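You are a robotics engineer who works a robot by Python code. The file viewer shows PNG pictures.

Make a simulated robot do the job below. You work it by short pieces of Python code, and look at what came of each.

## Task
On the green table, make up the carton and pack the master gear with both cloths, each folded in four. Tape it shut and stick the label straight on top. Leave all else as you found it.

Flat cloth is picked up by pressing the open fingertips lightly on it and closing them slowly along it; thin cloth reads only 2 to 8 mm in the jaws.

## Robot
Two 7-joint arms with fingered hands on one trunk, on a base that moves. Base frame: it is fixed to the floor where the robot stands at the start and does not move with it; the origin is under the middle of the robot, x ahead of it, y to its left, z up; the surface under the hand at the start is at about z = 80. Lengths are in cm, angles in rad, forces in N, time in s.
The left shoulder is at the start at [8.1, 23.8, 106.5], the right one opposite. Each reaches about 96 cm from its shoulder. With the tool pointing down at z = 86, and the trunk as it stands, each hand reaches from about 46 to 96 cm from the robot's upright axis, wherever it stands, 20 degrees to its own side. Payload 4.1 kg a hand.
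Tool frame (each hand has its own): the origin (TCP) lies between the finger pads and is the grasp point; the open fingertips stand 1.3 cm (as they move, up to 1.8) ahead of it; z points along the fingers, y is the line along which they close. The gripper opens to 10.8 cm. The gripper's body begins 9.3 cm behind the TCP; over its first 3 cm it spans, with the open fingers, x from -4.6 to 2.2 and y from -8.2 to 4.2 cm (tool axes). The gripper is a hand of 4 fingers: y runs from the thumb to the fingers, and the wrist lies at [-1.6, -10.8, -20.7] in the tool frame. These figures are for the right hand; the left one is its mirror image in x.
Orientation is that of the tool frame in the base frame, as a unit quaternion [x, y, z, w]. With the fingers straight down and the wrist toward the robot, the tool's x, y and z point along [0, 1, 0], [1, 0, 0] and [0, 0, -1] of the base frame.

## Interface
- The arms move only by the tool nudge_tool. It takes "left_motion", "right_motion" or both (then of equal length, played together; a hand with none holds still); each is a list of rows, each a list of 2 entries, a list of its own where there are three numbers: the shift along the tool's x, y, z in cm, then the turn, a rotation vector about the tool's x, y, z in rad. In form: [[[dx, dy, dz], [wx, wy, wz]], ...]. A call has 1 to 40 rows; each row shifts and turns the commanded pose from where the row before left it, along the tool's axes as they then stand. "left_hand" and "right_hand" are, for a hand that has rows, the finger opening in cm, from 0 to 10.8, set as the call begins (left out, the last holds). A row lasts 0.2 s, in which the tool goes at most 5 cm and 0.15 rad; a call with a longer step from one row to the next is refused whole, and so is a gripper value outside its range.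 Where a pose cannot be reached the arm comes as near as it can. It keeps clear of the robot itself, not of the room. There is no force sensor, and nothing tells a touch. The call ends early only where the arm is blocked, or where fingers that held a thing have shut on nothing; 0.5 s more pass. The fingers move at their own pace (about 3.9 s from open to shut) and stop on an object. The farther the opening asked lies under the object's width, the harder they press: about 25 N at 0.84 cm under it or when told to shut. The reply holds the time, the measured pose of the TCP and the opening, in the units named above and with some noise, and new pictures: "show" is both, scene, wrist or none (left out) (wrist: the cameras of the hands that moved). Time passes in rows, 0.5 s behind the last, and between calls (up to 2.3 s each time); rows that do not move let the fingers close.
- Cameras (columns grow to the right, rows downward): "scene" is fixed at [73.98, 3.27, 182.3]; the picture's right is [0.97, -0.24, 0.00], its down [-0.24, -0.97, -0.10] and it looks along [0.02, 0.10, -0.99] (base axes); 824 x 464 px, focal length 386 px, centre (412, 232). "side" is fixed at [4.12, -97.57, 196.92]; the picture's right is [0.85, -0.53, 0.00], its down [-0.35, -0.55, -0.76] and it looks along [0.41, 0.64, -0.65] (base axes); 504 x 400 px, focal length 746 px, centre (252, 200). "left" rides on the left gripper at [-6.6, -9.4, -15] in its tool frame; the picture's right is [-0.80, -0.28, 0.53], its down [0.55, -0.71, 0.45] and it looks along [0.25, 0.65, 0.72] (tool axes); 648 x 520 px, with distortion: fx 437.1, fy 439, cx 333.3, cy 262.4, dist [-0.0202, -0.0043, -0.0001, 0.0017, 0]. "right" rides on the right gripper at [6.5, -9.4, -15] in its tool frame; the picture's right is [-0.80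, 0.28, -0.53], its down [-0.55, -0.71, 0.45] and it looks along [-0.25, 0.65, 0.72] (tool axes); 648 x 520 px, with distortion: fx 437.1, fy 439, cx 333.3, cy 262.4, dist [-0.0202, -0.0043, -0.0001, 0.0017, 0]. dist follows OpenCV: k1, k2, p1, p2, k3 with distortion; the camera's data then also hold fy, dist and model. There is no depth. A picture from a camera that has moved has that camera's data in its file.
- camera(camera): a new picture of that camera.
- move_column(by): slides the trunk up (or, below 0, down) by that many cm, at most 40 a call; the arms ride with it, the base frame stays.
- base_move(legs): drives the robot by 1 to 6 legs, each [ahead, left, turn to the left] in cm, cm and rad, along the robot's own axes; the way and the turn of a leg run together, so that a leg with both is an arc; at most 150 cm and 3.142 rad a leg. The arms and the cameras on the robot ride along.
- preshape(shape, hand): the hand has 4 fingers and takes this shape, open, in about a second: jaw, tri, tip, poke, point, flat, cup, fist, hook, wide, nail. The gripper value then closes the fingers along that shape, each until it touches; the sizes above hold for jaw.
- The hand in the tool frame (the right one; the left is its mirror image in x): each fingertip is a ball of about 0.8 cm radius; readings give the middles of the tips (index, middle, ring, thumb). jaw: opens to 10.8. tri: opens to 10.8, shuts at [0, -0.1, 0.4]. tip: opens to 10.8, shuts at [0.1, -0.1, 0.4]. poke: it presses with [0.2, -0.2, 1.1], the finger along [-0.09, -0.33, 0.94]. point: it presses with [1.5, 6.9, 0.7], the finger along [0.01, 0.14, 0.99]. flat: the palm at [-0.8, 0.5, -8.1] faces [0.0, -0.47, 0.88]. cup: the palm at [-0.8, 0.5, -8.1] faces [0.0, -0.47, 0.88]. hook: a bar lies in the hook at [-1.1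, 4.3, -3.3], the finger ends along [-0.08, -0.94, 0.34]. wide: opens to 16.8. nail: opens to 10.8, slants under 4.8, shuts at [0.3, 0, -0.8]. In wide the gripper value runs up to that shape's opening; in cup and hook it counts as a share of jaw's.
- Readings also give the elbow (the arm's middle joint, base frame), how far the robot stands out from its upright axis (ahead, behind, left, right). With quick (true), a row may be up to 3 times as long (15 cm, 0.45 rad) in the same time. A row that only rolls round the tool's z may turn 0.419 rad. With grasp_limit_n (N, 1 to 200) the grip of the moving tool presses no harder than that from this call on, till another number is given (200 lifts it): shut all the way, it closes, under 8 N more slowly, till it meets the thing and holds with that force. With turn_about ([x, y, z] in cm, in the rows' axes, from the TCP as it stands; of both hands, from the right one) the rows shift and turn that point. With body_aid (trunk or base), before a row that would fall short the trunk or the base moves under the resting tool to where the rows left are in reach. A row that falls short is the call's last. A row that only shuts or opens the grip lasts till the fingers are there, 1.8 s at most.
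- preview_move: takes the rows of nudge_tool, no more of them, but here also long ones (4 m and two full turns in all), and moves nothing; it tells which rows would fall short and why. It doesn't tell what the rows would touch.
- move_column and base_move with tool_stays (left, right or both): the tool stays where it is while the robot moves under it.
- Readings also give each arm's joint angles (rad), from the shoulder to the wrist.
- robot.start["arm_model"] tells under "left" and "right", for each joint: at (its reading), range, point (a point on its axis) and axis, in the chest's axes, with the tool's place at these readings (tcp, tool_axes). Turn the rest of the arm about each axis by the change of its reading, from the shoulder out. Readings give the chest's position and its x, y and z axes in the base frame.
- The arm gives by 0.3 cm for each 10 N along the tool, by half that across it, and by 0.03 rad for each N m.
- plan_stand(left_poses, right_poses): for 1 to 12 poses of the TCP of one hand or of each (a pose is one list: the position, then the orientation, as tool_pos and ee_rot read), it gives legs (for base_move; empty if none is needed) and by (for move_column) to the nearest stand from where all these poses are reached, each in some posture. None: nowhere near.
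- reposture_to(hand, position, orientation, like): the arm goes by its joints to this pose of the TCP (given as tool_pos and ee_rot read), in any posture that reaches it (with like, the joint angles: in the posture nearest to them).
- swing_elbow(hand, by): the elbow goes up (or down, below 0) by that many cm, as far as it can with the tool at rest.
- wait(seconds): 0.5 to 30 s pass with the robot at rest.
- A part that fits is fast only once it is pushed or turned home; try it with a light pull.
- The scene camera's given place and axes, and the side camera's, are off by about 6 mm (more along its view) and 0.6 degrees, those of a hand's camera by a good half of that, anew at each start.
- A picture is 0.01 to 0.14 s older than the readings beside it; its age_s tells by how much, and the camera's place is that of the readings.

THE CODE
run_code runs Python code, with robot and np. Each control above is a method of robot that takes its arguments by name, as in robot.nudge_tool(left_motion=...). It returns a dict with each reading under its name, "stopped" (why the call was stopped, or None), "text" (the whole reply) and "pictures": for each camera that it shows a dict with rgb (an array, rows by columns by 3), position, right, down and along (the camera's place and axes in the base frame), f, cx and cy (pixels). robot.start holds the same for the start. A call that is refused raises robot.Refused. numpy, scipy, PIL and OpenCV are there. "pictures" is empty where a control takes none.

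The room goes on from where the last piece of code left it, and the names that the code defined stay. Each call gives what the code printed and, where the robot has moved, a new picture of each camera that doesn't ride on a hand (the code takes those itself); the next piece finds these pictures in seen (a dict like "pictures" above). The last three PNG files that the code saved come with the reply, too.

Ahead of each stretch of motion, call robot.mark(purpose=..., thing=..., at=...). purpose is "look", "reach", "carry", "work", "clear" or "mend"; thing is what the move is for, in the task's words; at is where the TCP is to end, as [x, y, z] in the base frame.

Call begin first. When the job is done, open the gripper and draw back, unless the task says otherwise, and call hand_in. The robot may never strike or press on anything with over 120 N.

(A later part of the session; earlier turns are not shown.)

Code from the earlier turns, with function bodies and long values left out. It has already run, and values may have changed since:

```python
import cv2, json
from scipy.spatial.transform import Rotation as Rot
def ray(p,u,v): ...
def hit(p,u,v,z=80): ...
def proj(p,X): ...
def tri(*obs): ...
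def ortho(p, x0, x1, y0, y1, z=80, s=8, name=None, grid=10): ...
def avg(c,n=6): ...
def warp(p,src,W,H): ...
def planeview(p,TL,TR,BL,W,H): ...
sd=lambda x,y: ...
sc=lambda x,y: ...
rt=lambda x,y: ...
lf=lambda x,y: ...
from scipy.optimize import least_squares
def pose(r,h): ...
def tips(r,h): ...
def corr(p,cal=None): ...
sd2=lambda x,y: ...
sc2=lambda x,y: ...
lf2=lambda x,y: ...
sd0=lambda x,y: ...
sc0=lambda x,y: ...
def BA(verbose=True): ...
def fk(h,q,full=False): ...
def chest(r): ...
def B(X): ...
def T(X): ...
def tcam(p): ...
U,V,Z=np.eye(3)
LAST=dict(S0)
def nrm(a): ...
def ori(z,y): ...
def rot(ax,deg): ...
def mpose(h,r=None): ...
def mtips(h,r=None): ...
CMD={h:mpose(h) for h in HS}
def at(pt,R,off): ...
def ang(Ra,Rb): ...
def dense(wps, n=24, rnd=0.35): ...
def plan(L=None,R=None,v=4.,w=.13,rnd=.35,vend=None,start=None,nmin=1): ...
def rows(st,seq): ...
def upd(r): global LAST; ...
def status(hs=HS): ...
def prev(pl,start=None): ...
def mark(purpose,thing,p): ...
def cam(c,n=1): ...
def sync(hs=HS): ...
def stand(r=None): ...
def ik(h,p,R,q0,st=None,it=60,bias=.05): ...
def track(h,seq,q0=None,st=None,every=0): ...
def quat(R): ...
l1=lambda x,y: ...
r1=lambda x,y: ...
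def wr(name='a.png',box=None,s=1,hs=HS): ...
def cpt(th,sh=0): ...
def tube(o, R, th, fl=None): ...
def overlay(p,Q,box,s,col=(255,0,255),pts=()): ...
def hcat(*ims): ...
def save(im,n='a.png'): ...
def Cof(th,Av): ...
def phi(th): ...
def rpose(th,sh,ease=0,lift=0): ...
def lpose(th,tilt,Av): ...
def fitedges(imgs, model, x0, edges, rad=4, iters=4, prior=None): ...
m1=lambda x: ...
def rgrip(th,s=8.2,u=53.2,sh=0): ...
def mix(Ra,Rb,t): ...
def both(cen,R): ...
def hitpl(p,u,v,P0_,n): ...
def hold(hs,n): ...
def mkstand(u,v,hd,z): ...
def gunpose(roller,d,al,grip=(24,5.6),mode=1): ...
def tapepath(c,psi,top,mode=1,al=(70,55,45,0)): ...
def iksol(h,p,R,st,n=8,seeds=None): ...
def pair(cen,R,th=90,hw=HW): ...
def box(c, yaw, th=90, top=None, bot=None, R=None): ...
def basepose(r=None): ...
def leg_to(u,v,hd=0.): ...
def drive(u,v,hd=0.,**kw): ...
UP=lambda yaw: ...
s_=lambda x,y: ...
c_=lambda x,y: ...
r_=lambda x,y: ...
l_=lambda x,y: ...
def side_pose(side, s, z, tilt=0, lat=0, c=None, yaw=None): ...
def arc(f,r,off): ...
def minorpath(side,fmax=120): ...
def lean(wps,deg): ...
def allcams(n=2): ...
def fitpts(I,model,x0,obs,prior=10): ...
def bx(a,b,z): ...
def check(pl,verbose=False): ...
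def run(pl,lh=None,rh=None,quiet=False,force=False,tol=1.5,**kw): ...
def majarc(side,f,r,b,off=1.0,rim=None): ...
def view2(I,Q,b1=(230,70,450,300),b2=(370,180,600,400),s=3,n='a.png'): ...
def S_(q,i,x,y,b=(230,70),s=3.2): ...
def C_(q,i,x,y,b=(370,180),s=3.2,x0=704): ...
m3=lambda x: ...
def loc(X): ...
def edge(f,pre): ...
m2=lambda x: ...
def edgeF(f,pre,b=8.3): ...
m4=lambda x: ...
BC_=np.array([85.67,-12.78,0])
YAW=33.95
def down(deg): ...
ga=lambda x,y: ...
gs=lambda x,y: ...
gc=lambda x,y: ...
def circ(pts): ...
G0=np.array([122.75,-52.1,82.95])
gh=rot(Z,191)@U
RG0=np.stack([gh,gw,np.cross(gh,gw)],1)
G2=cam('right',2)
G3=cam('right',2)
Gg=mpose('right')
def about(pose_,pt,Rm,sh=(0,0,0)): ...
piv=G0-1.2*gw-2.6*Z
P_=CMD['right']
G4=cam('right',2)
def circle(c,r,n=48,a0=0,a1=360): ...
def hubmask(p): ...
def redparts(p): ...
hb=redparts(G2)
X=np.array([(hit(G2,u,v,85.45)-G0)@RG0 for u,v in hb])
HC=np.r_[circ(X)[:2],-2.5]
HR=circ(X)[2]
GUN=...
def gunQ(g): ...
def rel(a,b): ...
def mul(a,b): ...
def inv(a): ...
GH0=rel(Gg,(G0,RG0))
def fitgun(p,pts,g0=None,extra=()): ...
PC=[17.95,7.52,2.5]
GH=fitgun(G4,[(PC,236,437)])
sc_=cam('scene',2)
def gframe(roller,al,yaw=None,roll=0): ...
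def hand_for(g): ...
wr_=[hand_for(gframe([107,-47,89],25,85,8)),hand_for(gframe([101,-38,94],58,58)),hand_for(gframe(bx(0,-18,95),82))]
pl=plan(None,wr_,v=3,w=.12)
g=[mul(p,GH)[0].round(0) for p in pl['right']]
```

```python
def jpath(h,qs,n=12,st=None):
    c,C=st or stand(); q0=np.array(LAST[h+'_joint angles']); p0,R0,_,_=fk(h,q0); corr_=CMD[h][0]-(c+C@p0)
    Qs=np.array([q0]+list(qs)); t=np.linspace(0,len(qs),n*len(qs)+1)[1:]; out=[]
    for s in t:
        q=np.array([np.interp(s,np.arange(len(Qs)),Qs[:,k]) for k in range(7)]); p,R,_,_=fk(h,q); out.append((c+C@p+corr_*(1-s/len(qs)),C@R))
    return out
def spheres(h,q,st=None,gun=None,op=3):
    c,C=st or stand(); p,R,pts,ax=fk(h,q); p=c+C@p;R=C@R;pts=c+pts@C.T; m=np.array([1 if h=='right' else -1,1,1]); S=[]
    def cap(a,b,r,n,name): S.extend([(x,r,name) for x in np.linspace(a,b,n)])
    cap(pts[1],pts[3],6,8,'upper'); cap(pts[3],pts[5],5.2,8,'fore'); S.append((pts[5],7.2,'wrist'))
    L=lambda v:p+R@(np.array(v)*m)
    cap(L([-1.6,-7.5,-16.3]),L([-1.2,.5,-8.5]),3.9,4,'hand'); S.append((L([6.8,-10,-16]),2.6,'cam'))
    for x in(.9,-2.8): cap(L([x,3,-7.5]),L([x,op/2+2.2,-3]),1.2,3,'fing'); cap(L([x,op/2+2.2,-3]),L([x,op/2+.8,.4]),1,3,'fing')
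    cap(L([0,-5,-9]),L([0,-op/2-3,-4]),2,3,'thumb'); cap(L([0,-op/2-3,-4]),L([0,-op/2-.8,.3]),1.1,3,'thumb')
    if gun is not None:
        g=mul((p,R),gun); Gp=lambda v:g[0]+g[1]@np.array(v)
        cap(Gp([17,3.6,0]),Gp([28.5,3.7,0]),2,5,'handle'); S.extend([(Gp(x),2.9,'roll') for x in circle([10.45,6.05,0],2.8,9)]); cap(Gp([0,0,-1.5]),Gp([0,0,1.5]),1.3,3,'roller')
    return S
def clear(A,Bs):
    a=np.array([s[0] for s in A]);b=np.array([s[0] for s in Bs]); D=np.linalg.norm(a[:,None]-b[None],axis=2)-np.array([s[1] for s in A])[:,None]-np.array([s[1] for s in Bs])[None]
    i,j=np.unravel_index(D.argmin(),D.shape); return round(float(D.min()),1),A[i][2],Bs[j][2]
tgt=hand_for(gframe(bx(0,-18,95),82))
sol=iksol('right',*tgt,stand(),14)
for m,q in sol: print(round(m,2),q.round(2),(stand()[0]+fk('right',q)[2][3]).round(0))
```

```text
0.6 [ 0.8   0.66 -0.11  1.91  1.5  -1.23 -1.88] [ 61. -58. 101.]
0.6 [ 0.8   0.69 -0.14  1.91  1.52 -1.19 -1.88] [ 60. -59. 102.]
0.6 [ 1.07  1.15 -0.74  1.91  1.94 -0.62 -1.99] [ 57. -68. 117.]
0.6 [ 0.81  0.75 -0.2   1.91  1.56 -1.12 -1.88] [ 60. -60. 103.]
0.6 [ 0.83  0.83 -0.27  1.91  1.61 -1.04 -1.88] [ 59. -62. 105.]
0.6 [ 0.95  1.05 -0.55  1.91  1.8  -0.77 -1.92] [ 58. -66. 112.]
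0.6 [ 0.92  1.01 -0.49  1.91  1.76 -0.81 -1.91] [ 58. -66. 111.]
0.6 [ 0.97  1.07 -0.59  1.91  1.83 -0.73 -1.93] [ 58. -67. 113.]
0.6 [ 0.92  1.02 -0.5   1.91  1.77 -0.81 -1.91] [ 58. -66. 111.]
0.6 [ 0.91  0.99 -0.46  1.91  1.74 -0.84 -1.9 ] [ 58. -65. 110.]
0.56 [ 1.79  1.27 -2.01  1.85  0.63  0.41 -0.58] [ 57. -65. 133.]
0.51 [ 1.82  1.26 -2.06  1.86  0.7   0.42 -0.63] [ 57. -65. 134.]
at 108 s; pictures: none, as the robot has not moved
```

```python
def hand_at(tcp,al,yaw,roll=0): return np.asarray(tcp,float),hand_for(gframe([0,0,0],al,yaw,roll))[1]
wr_=[hand_at([90,-53,96],-22,88,10),hand_at([87,-53,104],-55,58),hand_at([88,-54,112],-100,28),hand_at([90,-54,118],-160,15),hand_at([91,-49,120],-215,18),hand_at([93,-40,118],-258,28),hand_for(gframe(bx(0,-18,95),82))]
pl=plan(None,wr_,v=3.5,w=.135); print(len(pl['right']))
q=np.array(LAST['right_joint angles']); SL=spheres('left',LAST['left_joint angles'])
for i,(p,R) in enumerate(pl['right']):
    q,e,el=ik('right',p,R,q)
    if i%5==0 or e>.01: g=mul((p,R),GH); print(i,q.round(2),round(e,3),el.round(0),'roller',g[0].round(0),'n.z',g[1][2,2].round(2),clear(spheres('right',q,gun=GH),SL))
print(prev(pl)[:200])
```

```text
44
0 [ 0.85  0.87 -0.35  1.1   1.46 -1.78  1.61] 0.0 [ 59. -63. 106.] roller [112. -49.  86.] n.z -0.47 (32.1, 'upper', 'wrist')
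5 [ 0.33  1.03 -0.06  1.68  1.69 -1.14  1.8 ] 0.0 [ 44. -70. 100.] roller [109. -54. 100.] n.z -0.19 (33.9, 'upper', 'wrist')
10 [ 0.02  0.79  0.13  2.11  1.03 -0.66  2.04] 0.0 [ 35. -66.  91.] roller [100. -60. 117.] n.z -0.04 (30.9, 'roll', 'cam')
15 [ 0.11  0.39  0.2   2.17  0.35 -0.58  1.79] 0.0 [ 39. -53.  83.] roller [ 92. -57. 128.] n.z -0.05 (26.7, 'roll', 'cam')
20 [ 0.18  0.37  0.18  2.03  0.07 -0.2   1.45] 0.0 [ 41. -52.  84.] roller [ 87. -48. 132.] n.z -0.03 (22.6, 'roll', 'cam')
25 [ 0.23  0.59  0.12  1.86 -0.07  0.16  1.18] 0.0 [ 43. -60.  88.] roller [ 86. -38. 128.] n.z -0.01 (19.9, 'roller', 'cam')
30 [ 0.31  0.89 -0.02  1.71 -0.22  0.48  1.  ] 0.0 [ 44. -67.  96.] roller [ 85. -32. 117.] n.z 0.01 (11.5, 'roller', 'cam')
35 [ 0.51  1.1  -0.25  1.61 -0.45  0.71  0.81] 0.0 [ 48. -71. 105.] roller [ 87. -32. 106.] n.z 0.02 (15.8, 'roller', 'cam')
40 [ 0.85  1.11 -0.59  1.56 -0.81  0.79  0.68] 0.0 [ 55. -68. 111.] roller [ 93. -31.  97.] n.z 0.0 (15.3, 'hand', 'cam')
every row is in reach
right fingertips at the last pose, as now bent (base frame): [[98.2, -14.2, 113.3], [98.1, -13.8, 115.3], [98.0, -13.5, 117.0], [100.1, -16.5, 115.1]]
at 108 s; pictures: scene, side
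```

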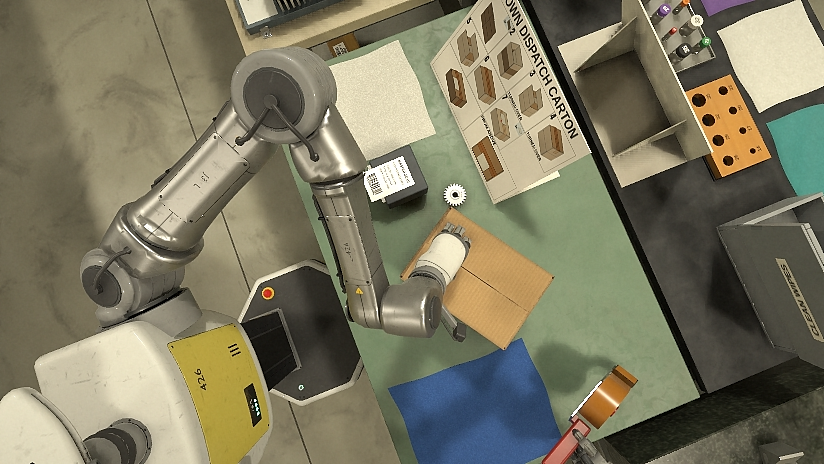

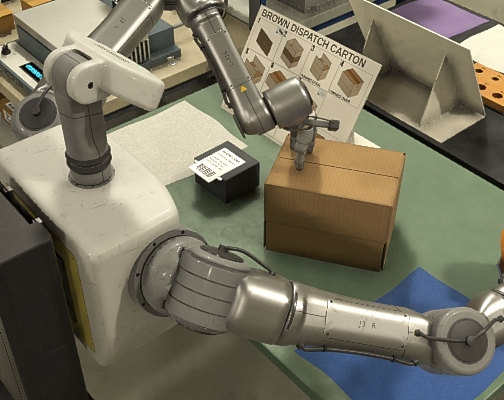

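```python
wr_[-1]=hand_for(gframe(bx(0,-19,95),82)); wr_[-2]=hand_at([93.5,-41.5,118.5],-258,28)
pl=plan(None,wr_,v=3.5,w=.135)
mark('carry','tape gun',wr_[-1][0]); run(pl)
I=allcams(2); save(hcat(I['left']['rgb'],I['right']['rgb']),'b.png')
```

```text
t 118.1 rows 44
right pos [ 96.43 -29.08 114.72] err [-0.06  0.04  0.03] [ 0.009 -0.002  0.001] open 1.48 q [ 0.99  1.07 -0.76  1.54 -0.88  0.75  0.61] elb [ 58. -66. 113.]
    tips [[0.88, 1.42, 0.36], [-1.02, 1.37, 0.38], [-2.66, 1.2, -0.11], [-0.11, -1.94, 0.36]]
at 118 s; pictures: scene, side, b.png
```

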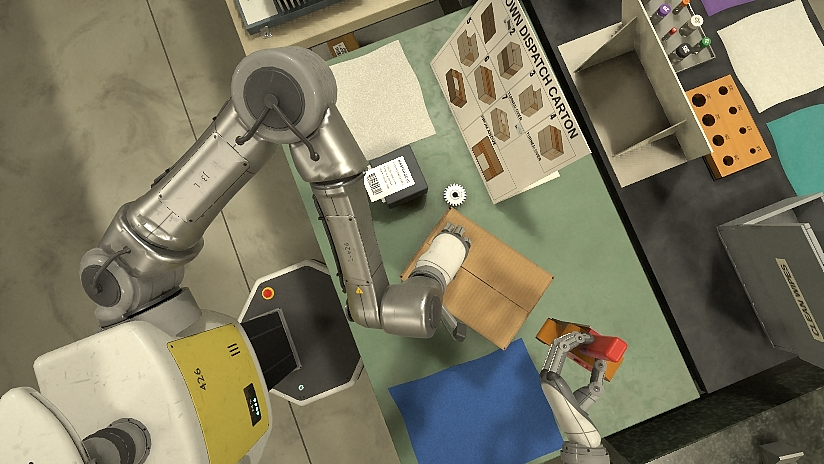

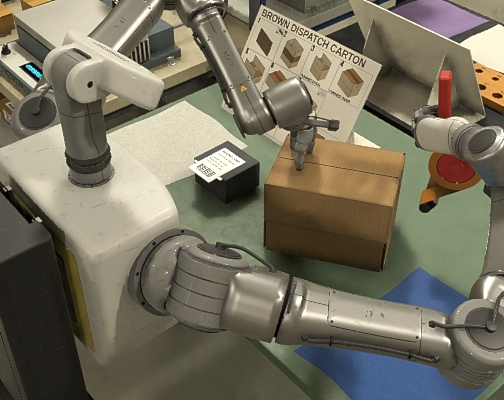

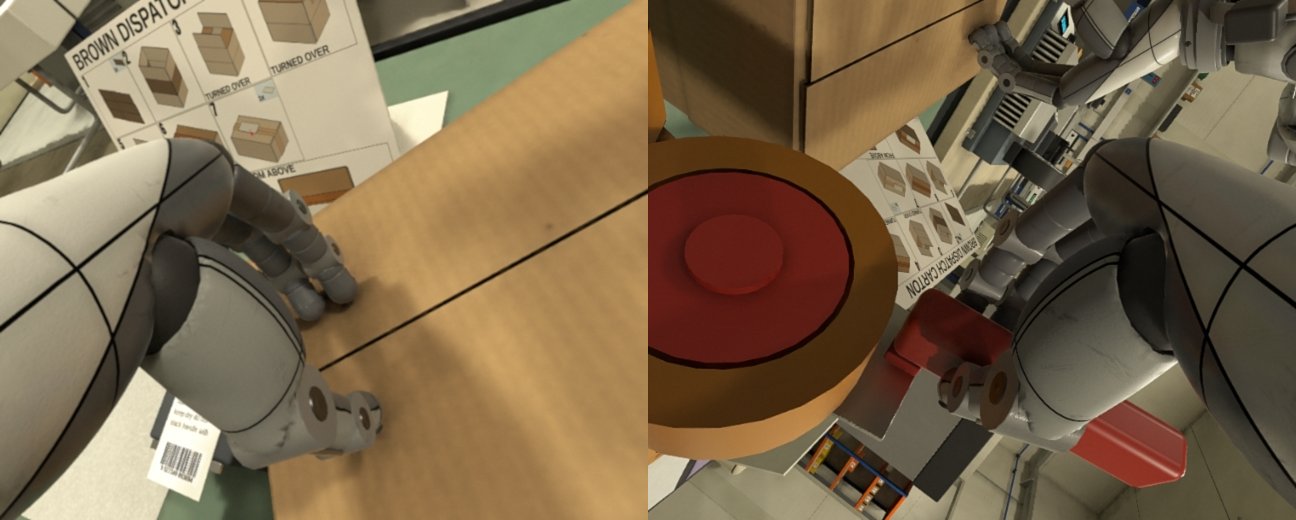

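```python
def hubmask(p):
    im=cv2.GaussianBlur(p['rgb'],(0,0),1).astype(float); R_,G_,B_=im[...,0],im[...,1],im[...,2]
    m=((R_>2.0*G_)&(G_<1.5*B_+4)&(R_>40)).astype(np.uint8); return cv2.morphologyEx(m,cv2.MORPH_OPEN,np.ones((3,3)))
GH=fitgun(I['right'],[(PC,235,440)],GH)
g=mul(mpose('right'),GH); print('roller loc',loc(g[0]),'axes',(rot(Z,-YAW)@g[1]).round(3).T.tolist())
pR=I['right']
print('seam end',[loc(hit(pR,*uv,99.5)) for uv in[(160,83),(330,2),(159,150),(159,2)]], 'left cam seam',[loc(hit(I['left'],*uv,99.45)) for uv in[(322,369),(647,190)]])
Q={**gunQ(g),**box([BC_[0],BC_[1],94.2],YAW,89,top=90)}
view2(I,Q,(250,60,504,280),(390,200,640,400),2.7); save(overlay(pR,Q,(0,0,648,520),1.3),'b.png')
```

```text
in hand: turn xyz deg [-1.5 -9.9  3.6] roller [18.88  4.48  3.12] world roller [ 95.39 -29.53  95.1 ] res 0.6
roller loc [ -1.29 -19.33  95.1 ] axes [[0.054, 0.152, 0.987], [-0.012, -0.988, 0.153], [0.998, -0.02, -0.051]]
seam end [array([ -0.75, -12.81,  99.5 ]), array([-0.42,  6.28, 99.5 ]), array([  4.22, -12.71,  99.5 ]), array([ -5.21, -13.06,  99.5 ])] left cam seam [array([-0.71,  9.02, 99.45]), array([-0.52, -5.67, 99.45])]
at 118 s; pictures: a.png, b.png
```

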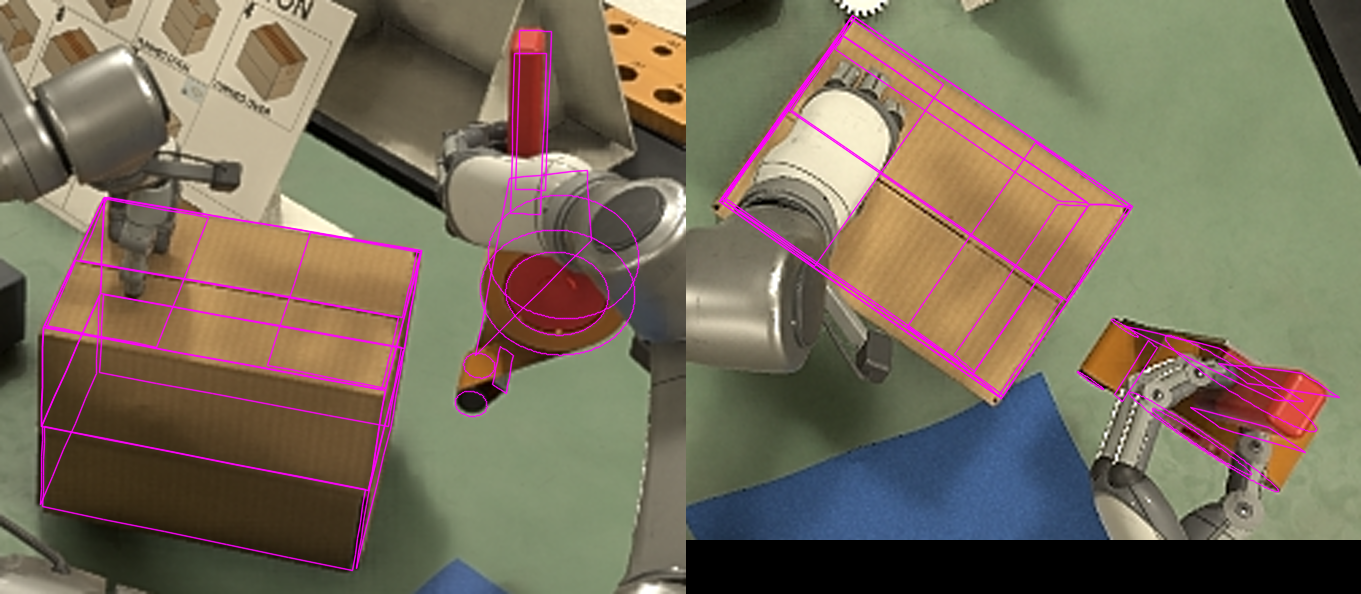

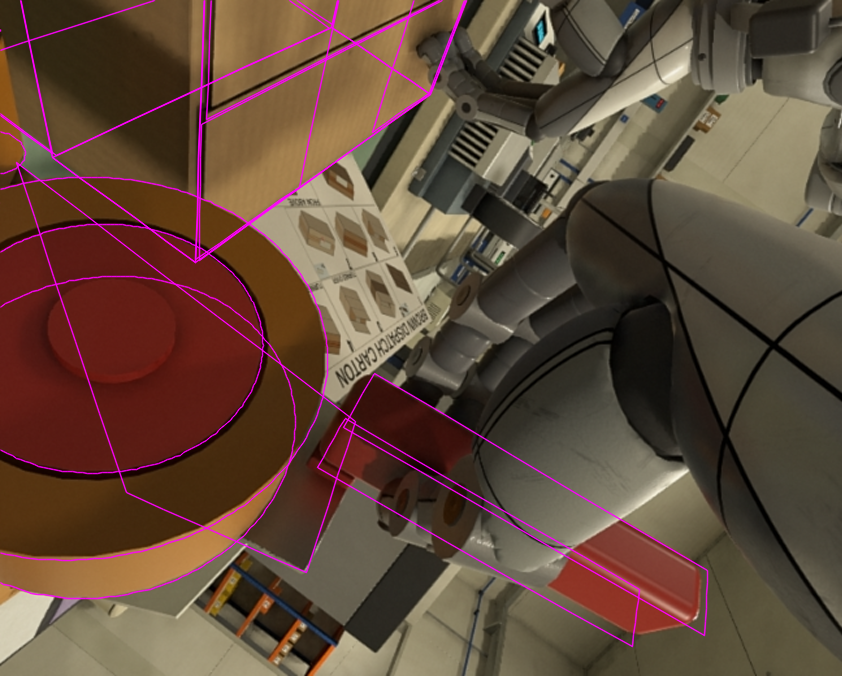

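```python
BC_=bx(-.55,0,0); TOPZ=99.5; WB=13.25
def gp_(b,z,al,a=0): return hand_for(gframe(bx(a,b,z),al))
stroke=[gp_(-14.4,94.5,82),gp_(-14.4,100,82),gp_(-9,100.7,80),gp_(6,100.7,78),gp_(12.5,100.7,60),gp_(14.4,99.5,40),gp_(14.4,94.5,27),gp_(14.4,94.5,65)]
ps_=plan(None,stroke,v=5,w=.2)['right']
q=np.array(LAST['right_joint angles']); SR=[]
for i,(p,R) in enumerate(ps_):
    q,e,el=ik('right',p,R,q); SR.append((loc(mul((p,R),GH)[0]),spheres('right',q,gun=GH,op=1.5)))
    if i%4==0 or e>.01: print(i,SR[-1][0],q.round(2),round(e,3),el.round(0))
SL=spheres('left',LAST['left_joint angles'],op=4.5)
print([(float(l[1]),clear(s,SL)) for l,s in SR[:9]])
def lhold(a,b,yw,ln,z=TOPZ+.8):
    R=rot(Z,-yw)@ori(-Z,-rot(Z,YAW)@V); R=rot(rot(Z,YAW)@V,ln)@R
    tp=np.array([[-.85,1.4,.42],[.96,1.4,.37],[2.82,1.45,.02],[0,-1.4,.3]])@R.T; k=tp[:,2].argmin()
    return bx(a,b,z)-tp[k],R
res=[]
for b0 in(-6,0,7):
  for yw in(0,25,50):
    for ln in(10,25,40):
        P2=lhold(7.6,b0,yw,ln); best=None
        for m,q in iksol('left',*P2,stand(),5):
            S=spheres('left',q,op=1.2); cl=min(clear(s,S) for l,s in SR[4:])
            if m>.15 and(best is None or cl[0]>best[0][0]): best=(cl,(stand()[0]+fk('left',q)[2][3]).round(0).tolist(),q.round(1).tolist())
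        print(b0,yw,ln,best)
```

```text
0 [ -0.35 -16.55  94.73] [ 0.97  1.05 -0.77  1.6  -0.91  0.69  0.63] 0.0 [ 59. -66. 112.]
4 [  0.    -2.67 100.7 ] [ 1.33  1.08 -1.04  1.87 -1.24  0.43  1.21] 0.0 [ 62. -63. 122.]
8 [  0.    11.5  100.55] [ 1.73  0.7  -1.14  2.05 -2.12  0.81  2.2 ] 0.0 [ 69. -47. 131.]
12 [ 0.   14.07 94.16] [ 1.85  0.2  -1.34  1.95 -2.36  1.26  2.2 ] 0.0 [ 69. -28. 130.]
16 [-0.  14.4 94.5] [ 1.46  0.55 -1.    2.1  -2.31  0.97  2.15] 0.0 [ 71. -45. 120.]
[(-16.55, (9.3, 'hand', 'cam')), (-14.4, (7.6, 'hand', 'cam')), (-11.9, (5.9, 'hand', 'cam')), (-7.4, (2.0, 'fing', 'cam')), (-2.67, (-1.1, 'hand', 'wrist')), (2.07, (-5.4, 'hand', 'wrist')), (6.25, (-8.1, 'hand', 'wrist')), (8.95, (-8.1, 'hand', 'fore')), (11.5, (-5.6, 'roll', 'hand'))]
-6 0 10 ((-2.7, 'handle', 'upper'), [68.0, 24.0, 117.0], [1.3, 0.7, -1.0, 1.6, 1.5, -1.1, 0.2])
-6 0 25 ((-3.1, 'fing', 'upper'), [68.0, 17.0, 106.0], [1.1, 0.4, -0.5, 1.5, 1.4, -1.5, 0.1])
-6 0 40 ((-4.5, 'fing', 'upper'), [68.0, 16.0, 106.0], [1.1, 0.4, -0.4, 1.3, 1.6, -1.5, 0.1])
-6 25 10 ((-4.8, 'handle', 'upper'), [69.0, 16.0, 108.0], [1.1, 0.4, -0.5, 1.3, 1.5, -1.5, -0.4])
-6 25 25 ((-4.6, 'handle', 'upper'), [69.0, 16.0, 108.0], [1.1, 0.4, -0.4, 1.2, 1.7, -1.6, -0.4])
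-6 25 40 ((-5.8, 'handle', 'upper'), [70.0, 16.0, 111.0], [1.2, 0.4, -0.5, 1.0, 2.0, -1.6, -0.5])
-6 50 10 ((-5.5, 'handle', 'upper'), [71.0, 12.0, 118.0], [1.4, 0.4, -0.9, 0.9, 2.0, -1.5, -1.1])
-6 50 25 None
-6 50 40 None
0 0 10 ((-1.8, 'handle', 'cam'), [66.0, 29.0, 116.0], [1.2, 0.9, -1.0, 1.8, 1.5, -1.1, 0.2])
0 0 25 ((1.1, 'roller', 'fing'), [66.0, 28.0, 114.0], [1.2, 0.8, -0.9, 1.7, 1.8, -1.1, 0.1])
0 0 40 ((0.0, 'handle', 'upper'), [66.0, 26.0, 112.0], [1.2, 0.7, -0.8, 1.4, 2.0, -1.3, 0.1])
0 25 10 ((-0.1, 'handle', 'upper'), [67.0, 26.0, 114.0], [1.2, 0.8, -0.8, 1.5, 1.8, -1.3, -0.4])
0 25 25 ((-0.6, 'handle', 'upper'), [67.0, 26.0, 112.0], [1.2, 0.7, -0.8, 1.4, 2.0, -1.3, -0.4])
0 25 40 ((-1.5, 'handle', 'upper'), [67.0, 20.0, 105.0], [1.0, 0.5, -0.3, 1.2, 1.9, -1.7, -0.4])
0 50 10 ((-5.8, 'handle', 'upper'), [70.0, 20.0, 117.0], [1.3, 0.6, -0.9, 1.2, 2.1, -1.5, -1.0])
0 50 25 ((-5.7, 'handle', 'upper'), [70.0, 14.0, 111.0], [1.2, 0.4, -0.5, 0.9, 1.9, -1.8, -0.9])
0 50 40 None
7 0 10 ((-1.2, 'fing', 'cam'), [62.0, 32.0, 109.0], [1.0, 0.9, -0.6, 1.9, 1.5, -1.3, 0.2])
7 0 25 ((0.6, 'roller', 'fing'), [62.0, 28.0, 103.0], [0.9, 0.7, -0.4, 1.8, 1.6, -1.6, 0.2])
7 0 40 ((1.3, 'roller', 'fing'), [63.0, 32.0, 112.0], [1.1, 0.9, -0.7, 1.6, 2.0, -1.3, 0.1])
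7 25 10 ((2.3, 'roller', 'fing'), [63.0, 32.0, 115.0], [1.1, 0.9, -0.8, 1.7, 1.9, -1.2, -0.4])
7 25 25 ((0.8, 'roller', 'fing'), [63.0, 32.0, 113.0], [1.1, 0.9, -0.8, 1.6, 2.1, -1.3, -0.5])
7 25 40 ((1.4, 'roller', 'fing'), [64.0, 30.0, 111.0], [1.1, 0.8, -0.7, 1.4, 2.3, -1.4, -0.5])
7 50 10 ((0.6, 'handle', 'upper'), [67.0, 27.0, 117.0], [1.3, 0.8, -0.9, 1.5, 2.1, -1.4, -0.9])
7 50 25 ((-1.6, 'handle', 'upper'), [68.0, 25.0, 115.0], [1.2, 0.7, -0.8, 1.2, 2.3, -1.6, -1.0])
7 50 40 ((-4.5, 'handle', 'upper'), [68.0, 20.0, 109.0], [1.1, 0.5, -0.5, 1.0, 2.2, -1.9, -0.9])
at 118 s; pictures: none, as the robot has not moved
```

```python
mark('work','tape',gp_(-13.3,94.3,82)[0])
run(plan(None,[gp_(-15.5,94.3,82),gp_(-13.2,94.3,82)],v=1.5,vend=.2))
def gl(pc=None,save_=True):
    global GH,Gw
    p=cam('right',1); g=mul(mpose('right'),GH); uv=pc or proj(p,g[0]+g[1]@PC)
    o=fitgun(p,[(PC,*uv)],GH); Gw=mul(mpose('right'),o); print('roller loc',loc(Gw[0])); return p,o
p1,_=gl()
run(plan(None,[gp_(-13.2,97.8,82)],v=1))
p2,_=gl(); status(['left'])
I=allcams(2); view2(I,{},(340,110,480,250),(470,260,630,390),4.5); save(hcat(p1['rgb'],p2['rgb']),'b.png')
```

```text
t 120.0 rows 7
right pos [ 92.86 -24.39 113.99] err [-0.07 -0.04  0.04] [ 0.007 -0.001 -0.003] open 1.48 q [ 0.96  1.05 -0.78  1.7  -0.95  0.6   0.67] elb [ 58. -66. 112.]
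    tips [[0.95, 1.3, 0.34], [-1.02, 1.37, 0.38], [-2.68, 1.29, 0.01], [-0.11, -1.94, 0.36]]
in hand: turn xyz deg [-2.5 -8.5 -0. ] roller [19.23  3.39  2.96] world roller [ 92.96 -25.01  94.25] res 0.7
roller loc [ -0.23 -14.21  94.25]
t 121.7 rows 6
right pos [ 92.91 -24.33 117.49] err [-0.02  0.03  0.04] [ 0.005  0.    -0.002] open 1.49 q [ 1.02  1.08 -0.78  1.69 -0.94  0.63  0.73] elb [ 59. -66. 114.]
    tips [[0.95, 1.3, 0.34], [-1.02, 1.37, 0.38], [-2.67, 1.4, -0.05], [-0.11, -1.94, 0.36]]
in hand: turn xyz deg [-2.9 -8.9  0.4] roller [19.19  3.51  3.02] world roller [ 92.97 -24.84  97.76] res 0.6
roller loc [ -0.13 -14.08  97.76]
left pos [ 80.99  -7.07 100.64] err [-0.01 -0.14  0.31] [ 0.001 -0.005 -0.003] open 4.62 q [ 1.92  0.74 -1.82  2.23  1.29 -1.52  2.52] elb [ 67.  19. 136.]
    tips [[-0.88, 3.01, 0.39], [1.04, 3.27, 0.45], [2.8, 3.24, -0.05], [0.22, -2.83, 0.32]]
at 122 s; pictures: scene, side, a.png, b.png
```

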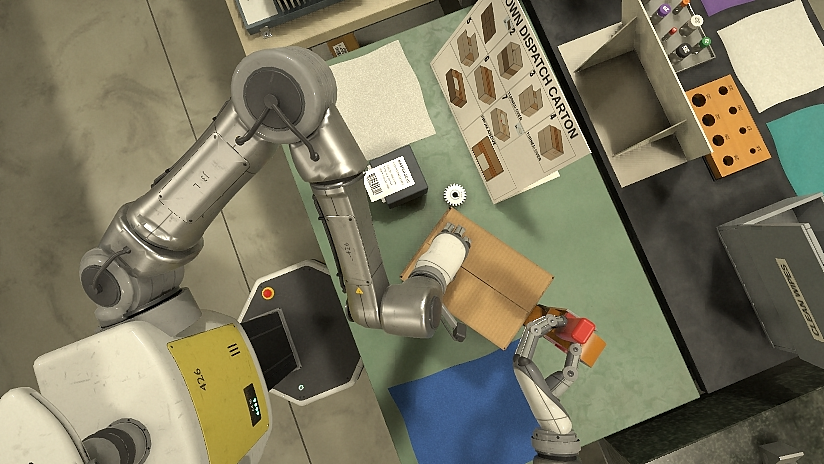

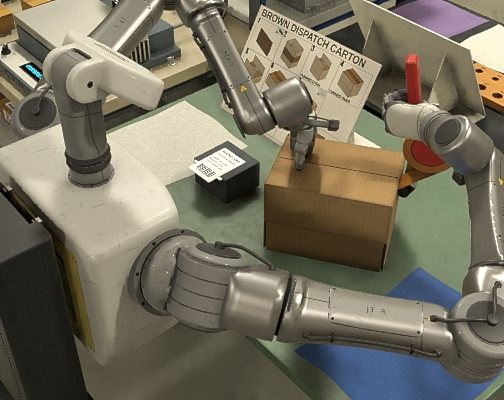

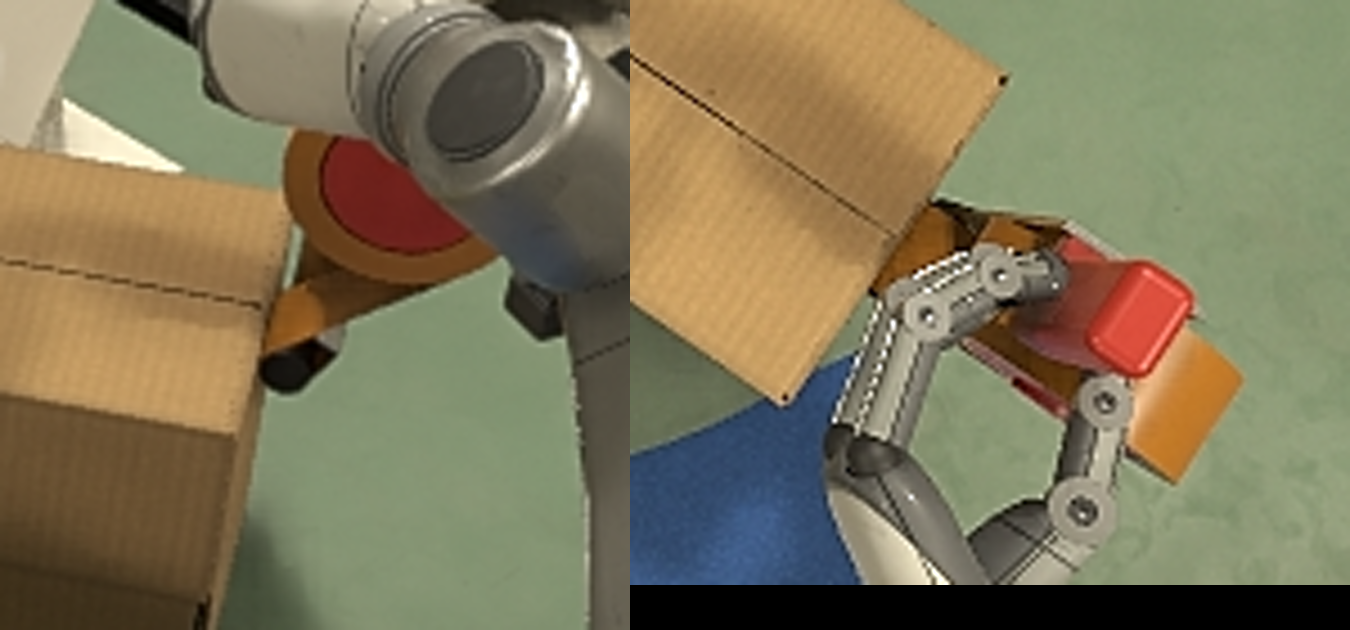

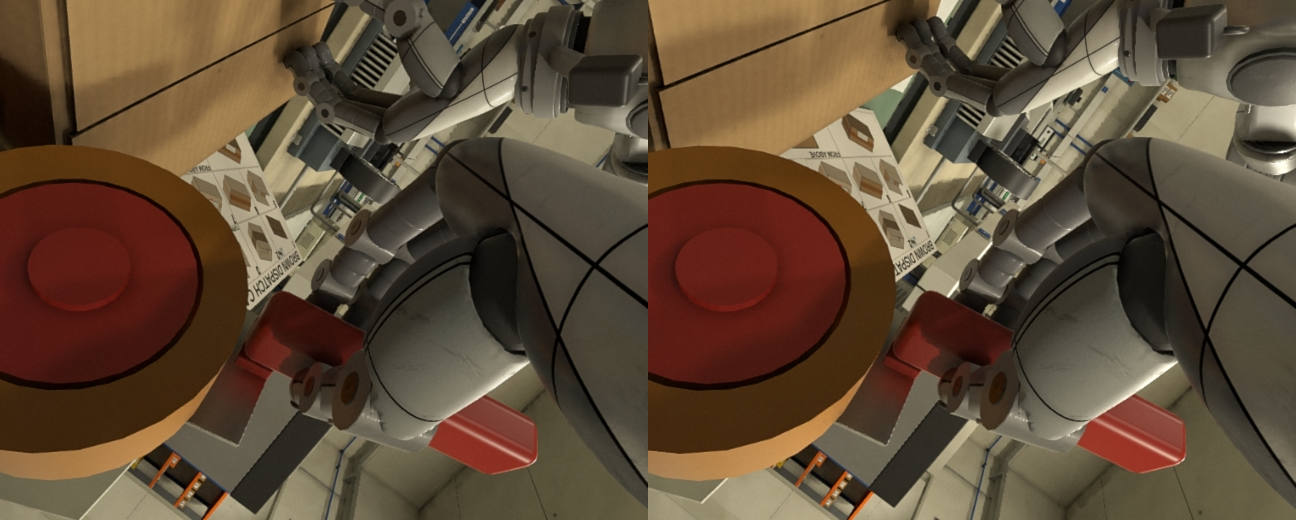

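```python
sd_=cam('side',10)
patch={'t':np.array([bx(-2.4,-13.1,94.3),bx(2.4,-13.1,94.3),bx(2.4,-13.1,97.8),bx(-2.4,-13.1,97.8)])}
save(hcat(overlay(sd_,{},(380,165,425,225),12),overlay(sd_,patch,(380,165,425,225),12)))
```

```text
at 122 s; pictures: a.png
```

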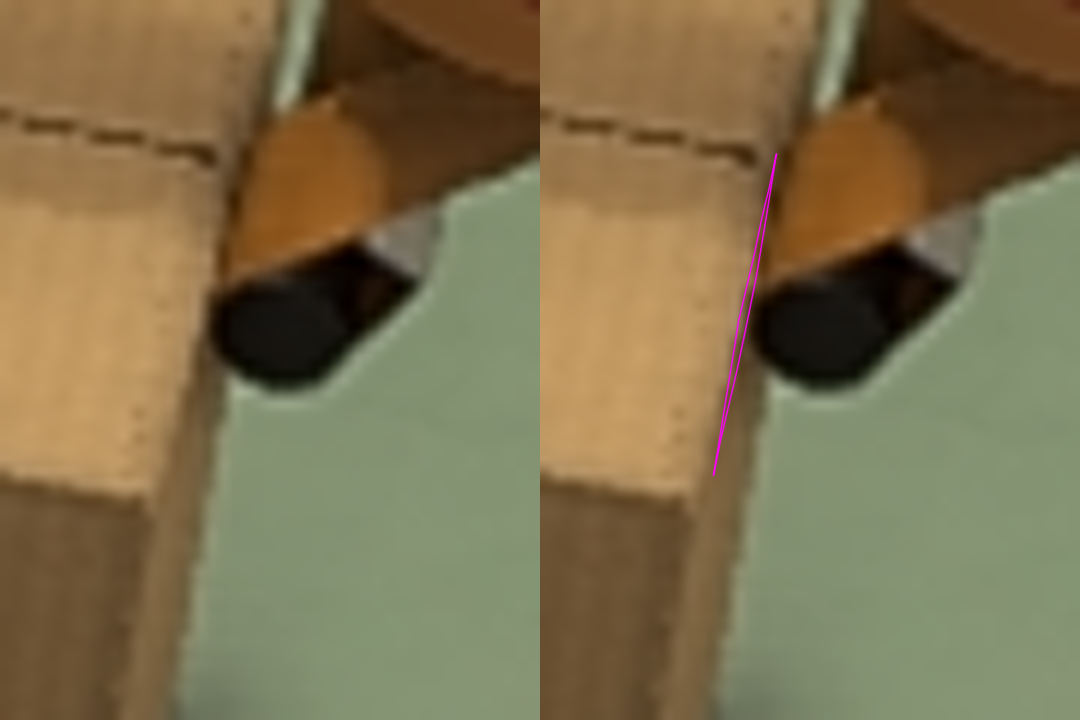

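```python
mark('mend','tape',gp_(-10.8,94.3,90)[0])
run(plan(None,[gp_(-13.2,94.6,86),gp_(-10.8,94.3,90)],v=1.5,vend=.2))
def err_avg(h='right',n=6):
    E=[]
    for i in range(n):
        r=robot.camera(camera='scene')
        if h+'_tool_pos' not in r: return None
        p,R=mpose(h,r); E.append(np.r_[CMD[h][1].T@(p-CMD[h][0]),Rot.from_matrix(CMD[h][1].T@R).as_rotvec()])
    return np.mean(E,0).round(4)
print(err_avg())
p1,o=gl((235,452)); print('alpha',np.degrees(np.arctan2(Gw[1][2,0],Gw[1][:,0]@rot(Z,YAW)@V)))
sd_=cam('side',8); save(hcat(overlay(sd_,{},(380,170,425,230),9),p1['rgb']))
```

```text
t 123.4 rows 6
right pos [ 93.08 -24.7  113.73] err [-0.04 -0.08  0.04] [-0.001 -0.006 -0.004] open 1.48 q [ 0.89  1.02 -0.72  1.67 -0.86  0.6   0.66] elb [ 58. -65. 110.]
    tips [[0.92, 1.11, 0.4], [-0.92, 1.44, 0.39], [-2.7, 1.66, -0.03], [-0.11, -1.94, 0.36]]
None
in hand: turn xyz deg [-2.9 -7.3 -4.3] roller [19.45  1.7   2.88] world roller [ 92.56 -24.69  94.  ] res 1.1
roller loc [ -0.39 -13.73  94.  ]
alpha 81.99496256818459
at 123 s; pictures: scene, side, a.png
```

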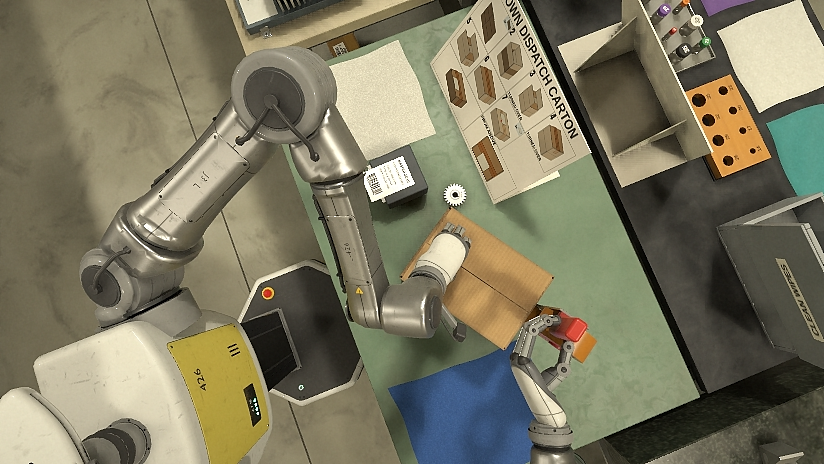

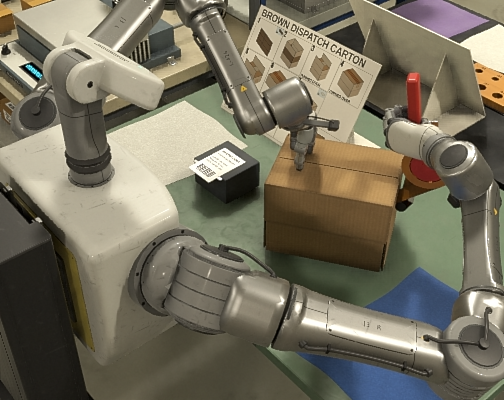

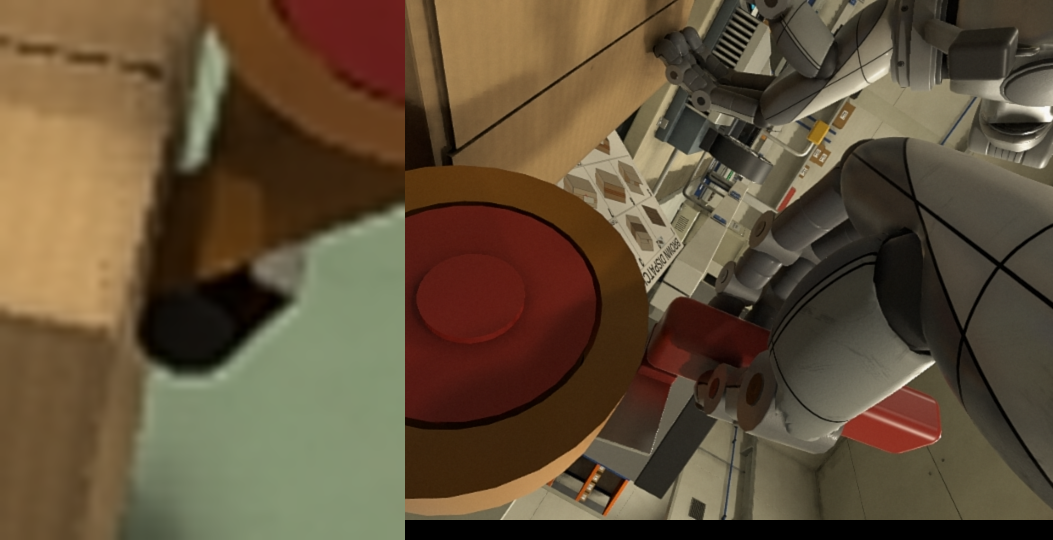

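```python
mark('work','tape',gp_(-10.6,98.6,90)[0])
run(plan(None,[gp_(-10.6,98.6,90)],v=1))
p1,o=gl((237,452)); status(['left'])
sd2_=cam('side',10); save(hcat(overlay(sd2_,{},(380,165,425,225),10),p1['rgb']))
```

```text
t 125.1 rows 6
right pos [ 92.97 -24.51 118.09] err [-0.04 -0.04  0.1 ] [-0.002 -0.003 -0.004] open 1.43 q [ 0.98  1.05 -0.74  1.68 -0.86  0.62  0.74] elb [ 59. -66. 113.]
    tips [[0.92, 1.11, 0.4], [-0.94, 1.55, 0.31], [-2.71, 1.59, -0.12], [-0.11, -1.94, 0.36]]
in hand: turn xyz deg [-3.1 -8.3 -5.2] roller [19.44  1.41  3.15] world roller [ 92.77 -24.61  98.34] res 1.0
roller loc [ -0.17 -13.78  98.34]
left pos [ 80.99  -7.07 100.64] err [-0.01 -0.14  0.31] [ 0.001 -0.005 -0.003] open 4.62 q [ 1.92  0.75 -1.82  2.23  1.29 -1.52  2.52] elb [ 67.  19. 136.]
    tips [[-0.88, 3.01, 0.39], [1.04, 3.27, 0.45], [2.8, 3.24, -0.05], [0.22, -2.83, 0.32]]
at 125 s; pictures: scene, side, a.png
```

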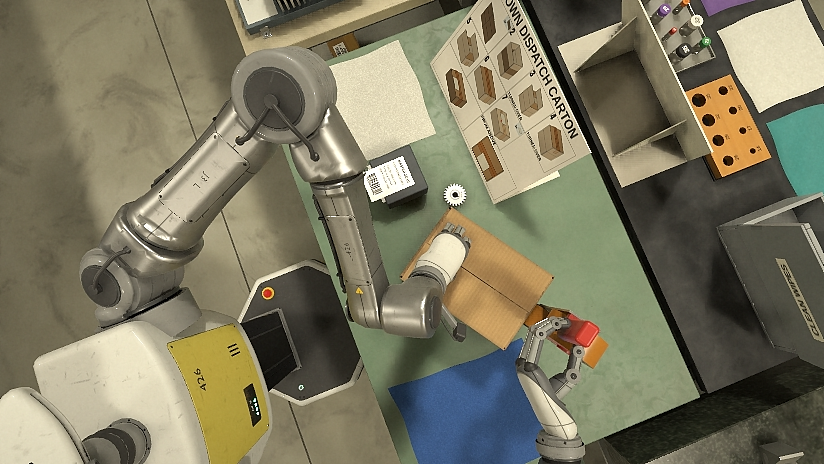

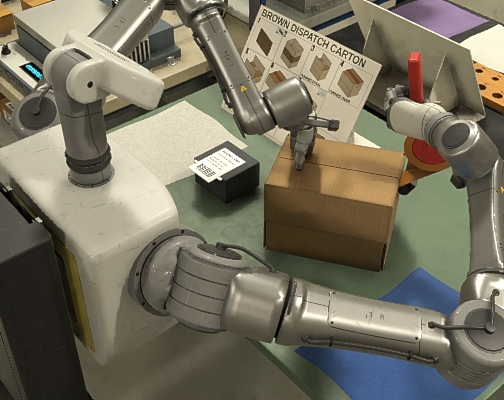

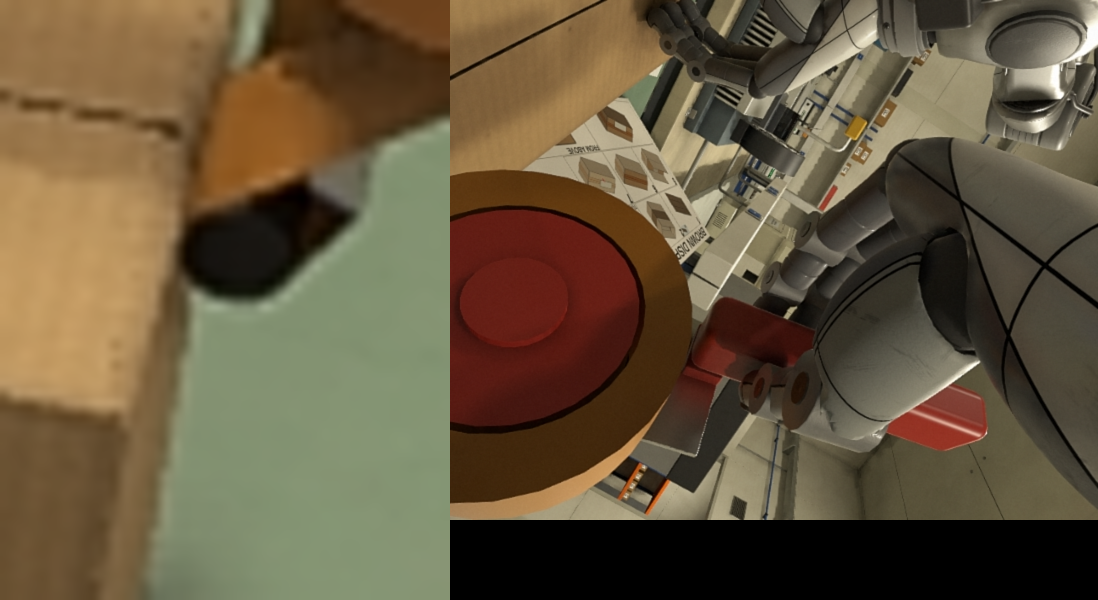

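```python
sd2_=cam('side',16)
def enh(p,box,s):
    im=p['rgb'][box[1]:box[3],box[0]:box[2]].astype(float); r=(im[...,0]-im[...,2])/(im.sum(-1)+1)
    g=np.clip((r-.1)/.25,0,1); return cv2.resize(cv2.applyColorMap((g*255).astype(np.uint8),cv2.COLORMAP_JET)[...,::-1],None,fx=s,fy=s,interpolation=cv2.INTER_NEAREST)
bxx=(385,170,415,225)
save(hcat(enh(sd2_,bxx,12),cv2.resize(sd2_['rgb'][170:225,385:415],None,fx=12,fy=12,interpolation=cv2.INTER_NEAREST)))
print(proj(sd2_,np.array([bx(-2.4,-12.7,94.3),bx(2.4,-12.7,94.3),bx(2.4,-12.7,98.3),bx(-2.4,-12.7,98.3)])).round(1)-[385,170])
```

```text
[[ 7.  33.7]
 [10.2 19.6]
 [12.6  5.1]
 [ 9.4 19.1]]
at 125 s; pictures: a.png
```

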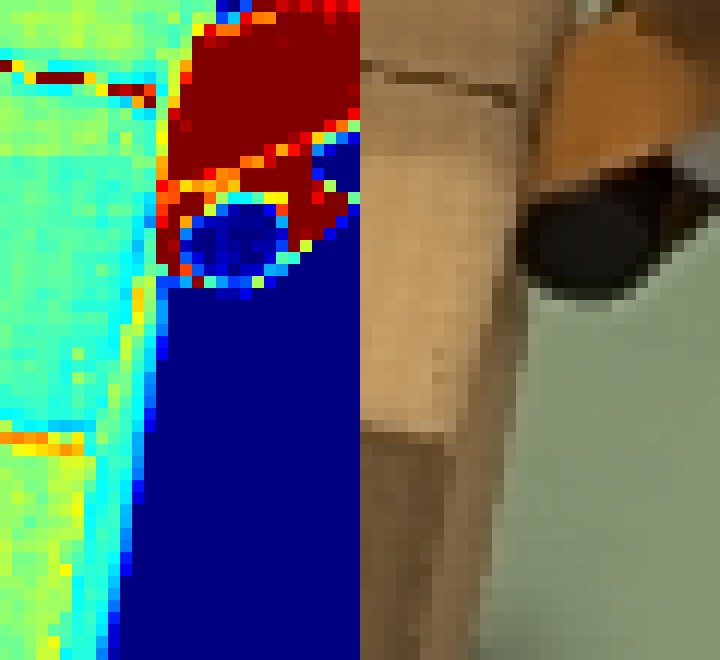

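```python
mark('work','tape',gp_(-7.5,100.15,84)[0])
run(plan(None,[gp_(-11.0,99.7,90),gp_(-11.0,100.2,89),gp_(-9.5,100.15,86),gp_(-7.5,100.15,84)],v=.9))
p1,o=gl((237,448)); status(['left'])
I=allcams(3); view2(I,{},(330,110,470,250),(470,250,610,380),4.5); save(hcat(I['left']['rgb'],p1['rgb']),'b.png')
```

```text
t 127.7 rows 10
right pos [ 89.97 -20.18 120.12] err [-0.16  0.02  0.35] [ 0.002 -0.004  0.001] open 1.46 q [ 1.13  1.09 -0.86  1.78 -1.    0.52  0.92] elb [ 60. -65. 117.]
    tips [[0.92, 1.11, 0.4], [-0.9, 1.37, 0.35], [-2.77, 1.71, -0.13], [-0.11, -1.94, 0.36]]
in hand: turn xyz deg [-3.5 -7.5 -5.6] roller [19.55  1.44  3.  ] world roller [ 90.8  -21.98 100.39] res 1.2
roller loc [ -0.33 -10.5  100.39]
left pos [ 80.96  -7.08 100.6 ] err [-0.04 -0.14  0.27] [-0.001 -0.002 -0.001] open 4.66 q [ 1.92  0.74 -1.82  2.23  1.29 -1.52  2.52] elb [ 67.  19. 136.]
    tips [[-0.89, 3.15, 0.39], [1.04, 3.27, 0.45], [2.8, 3.24, -0.05], [0.22, -2.83, 0.32]]
at 128 s; pictures: scene, side, a.png, b.png
```

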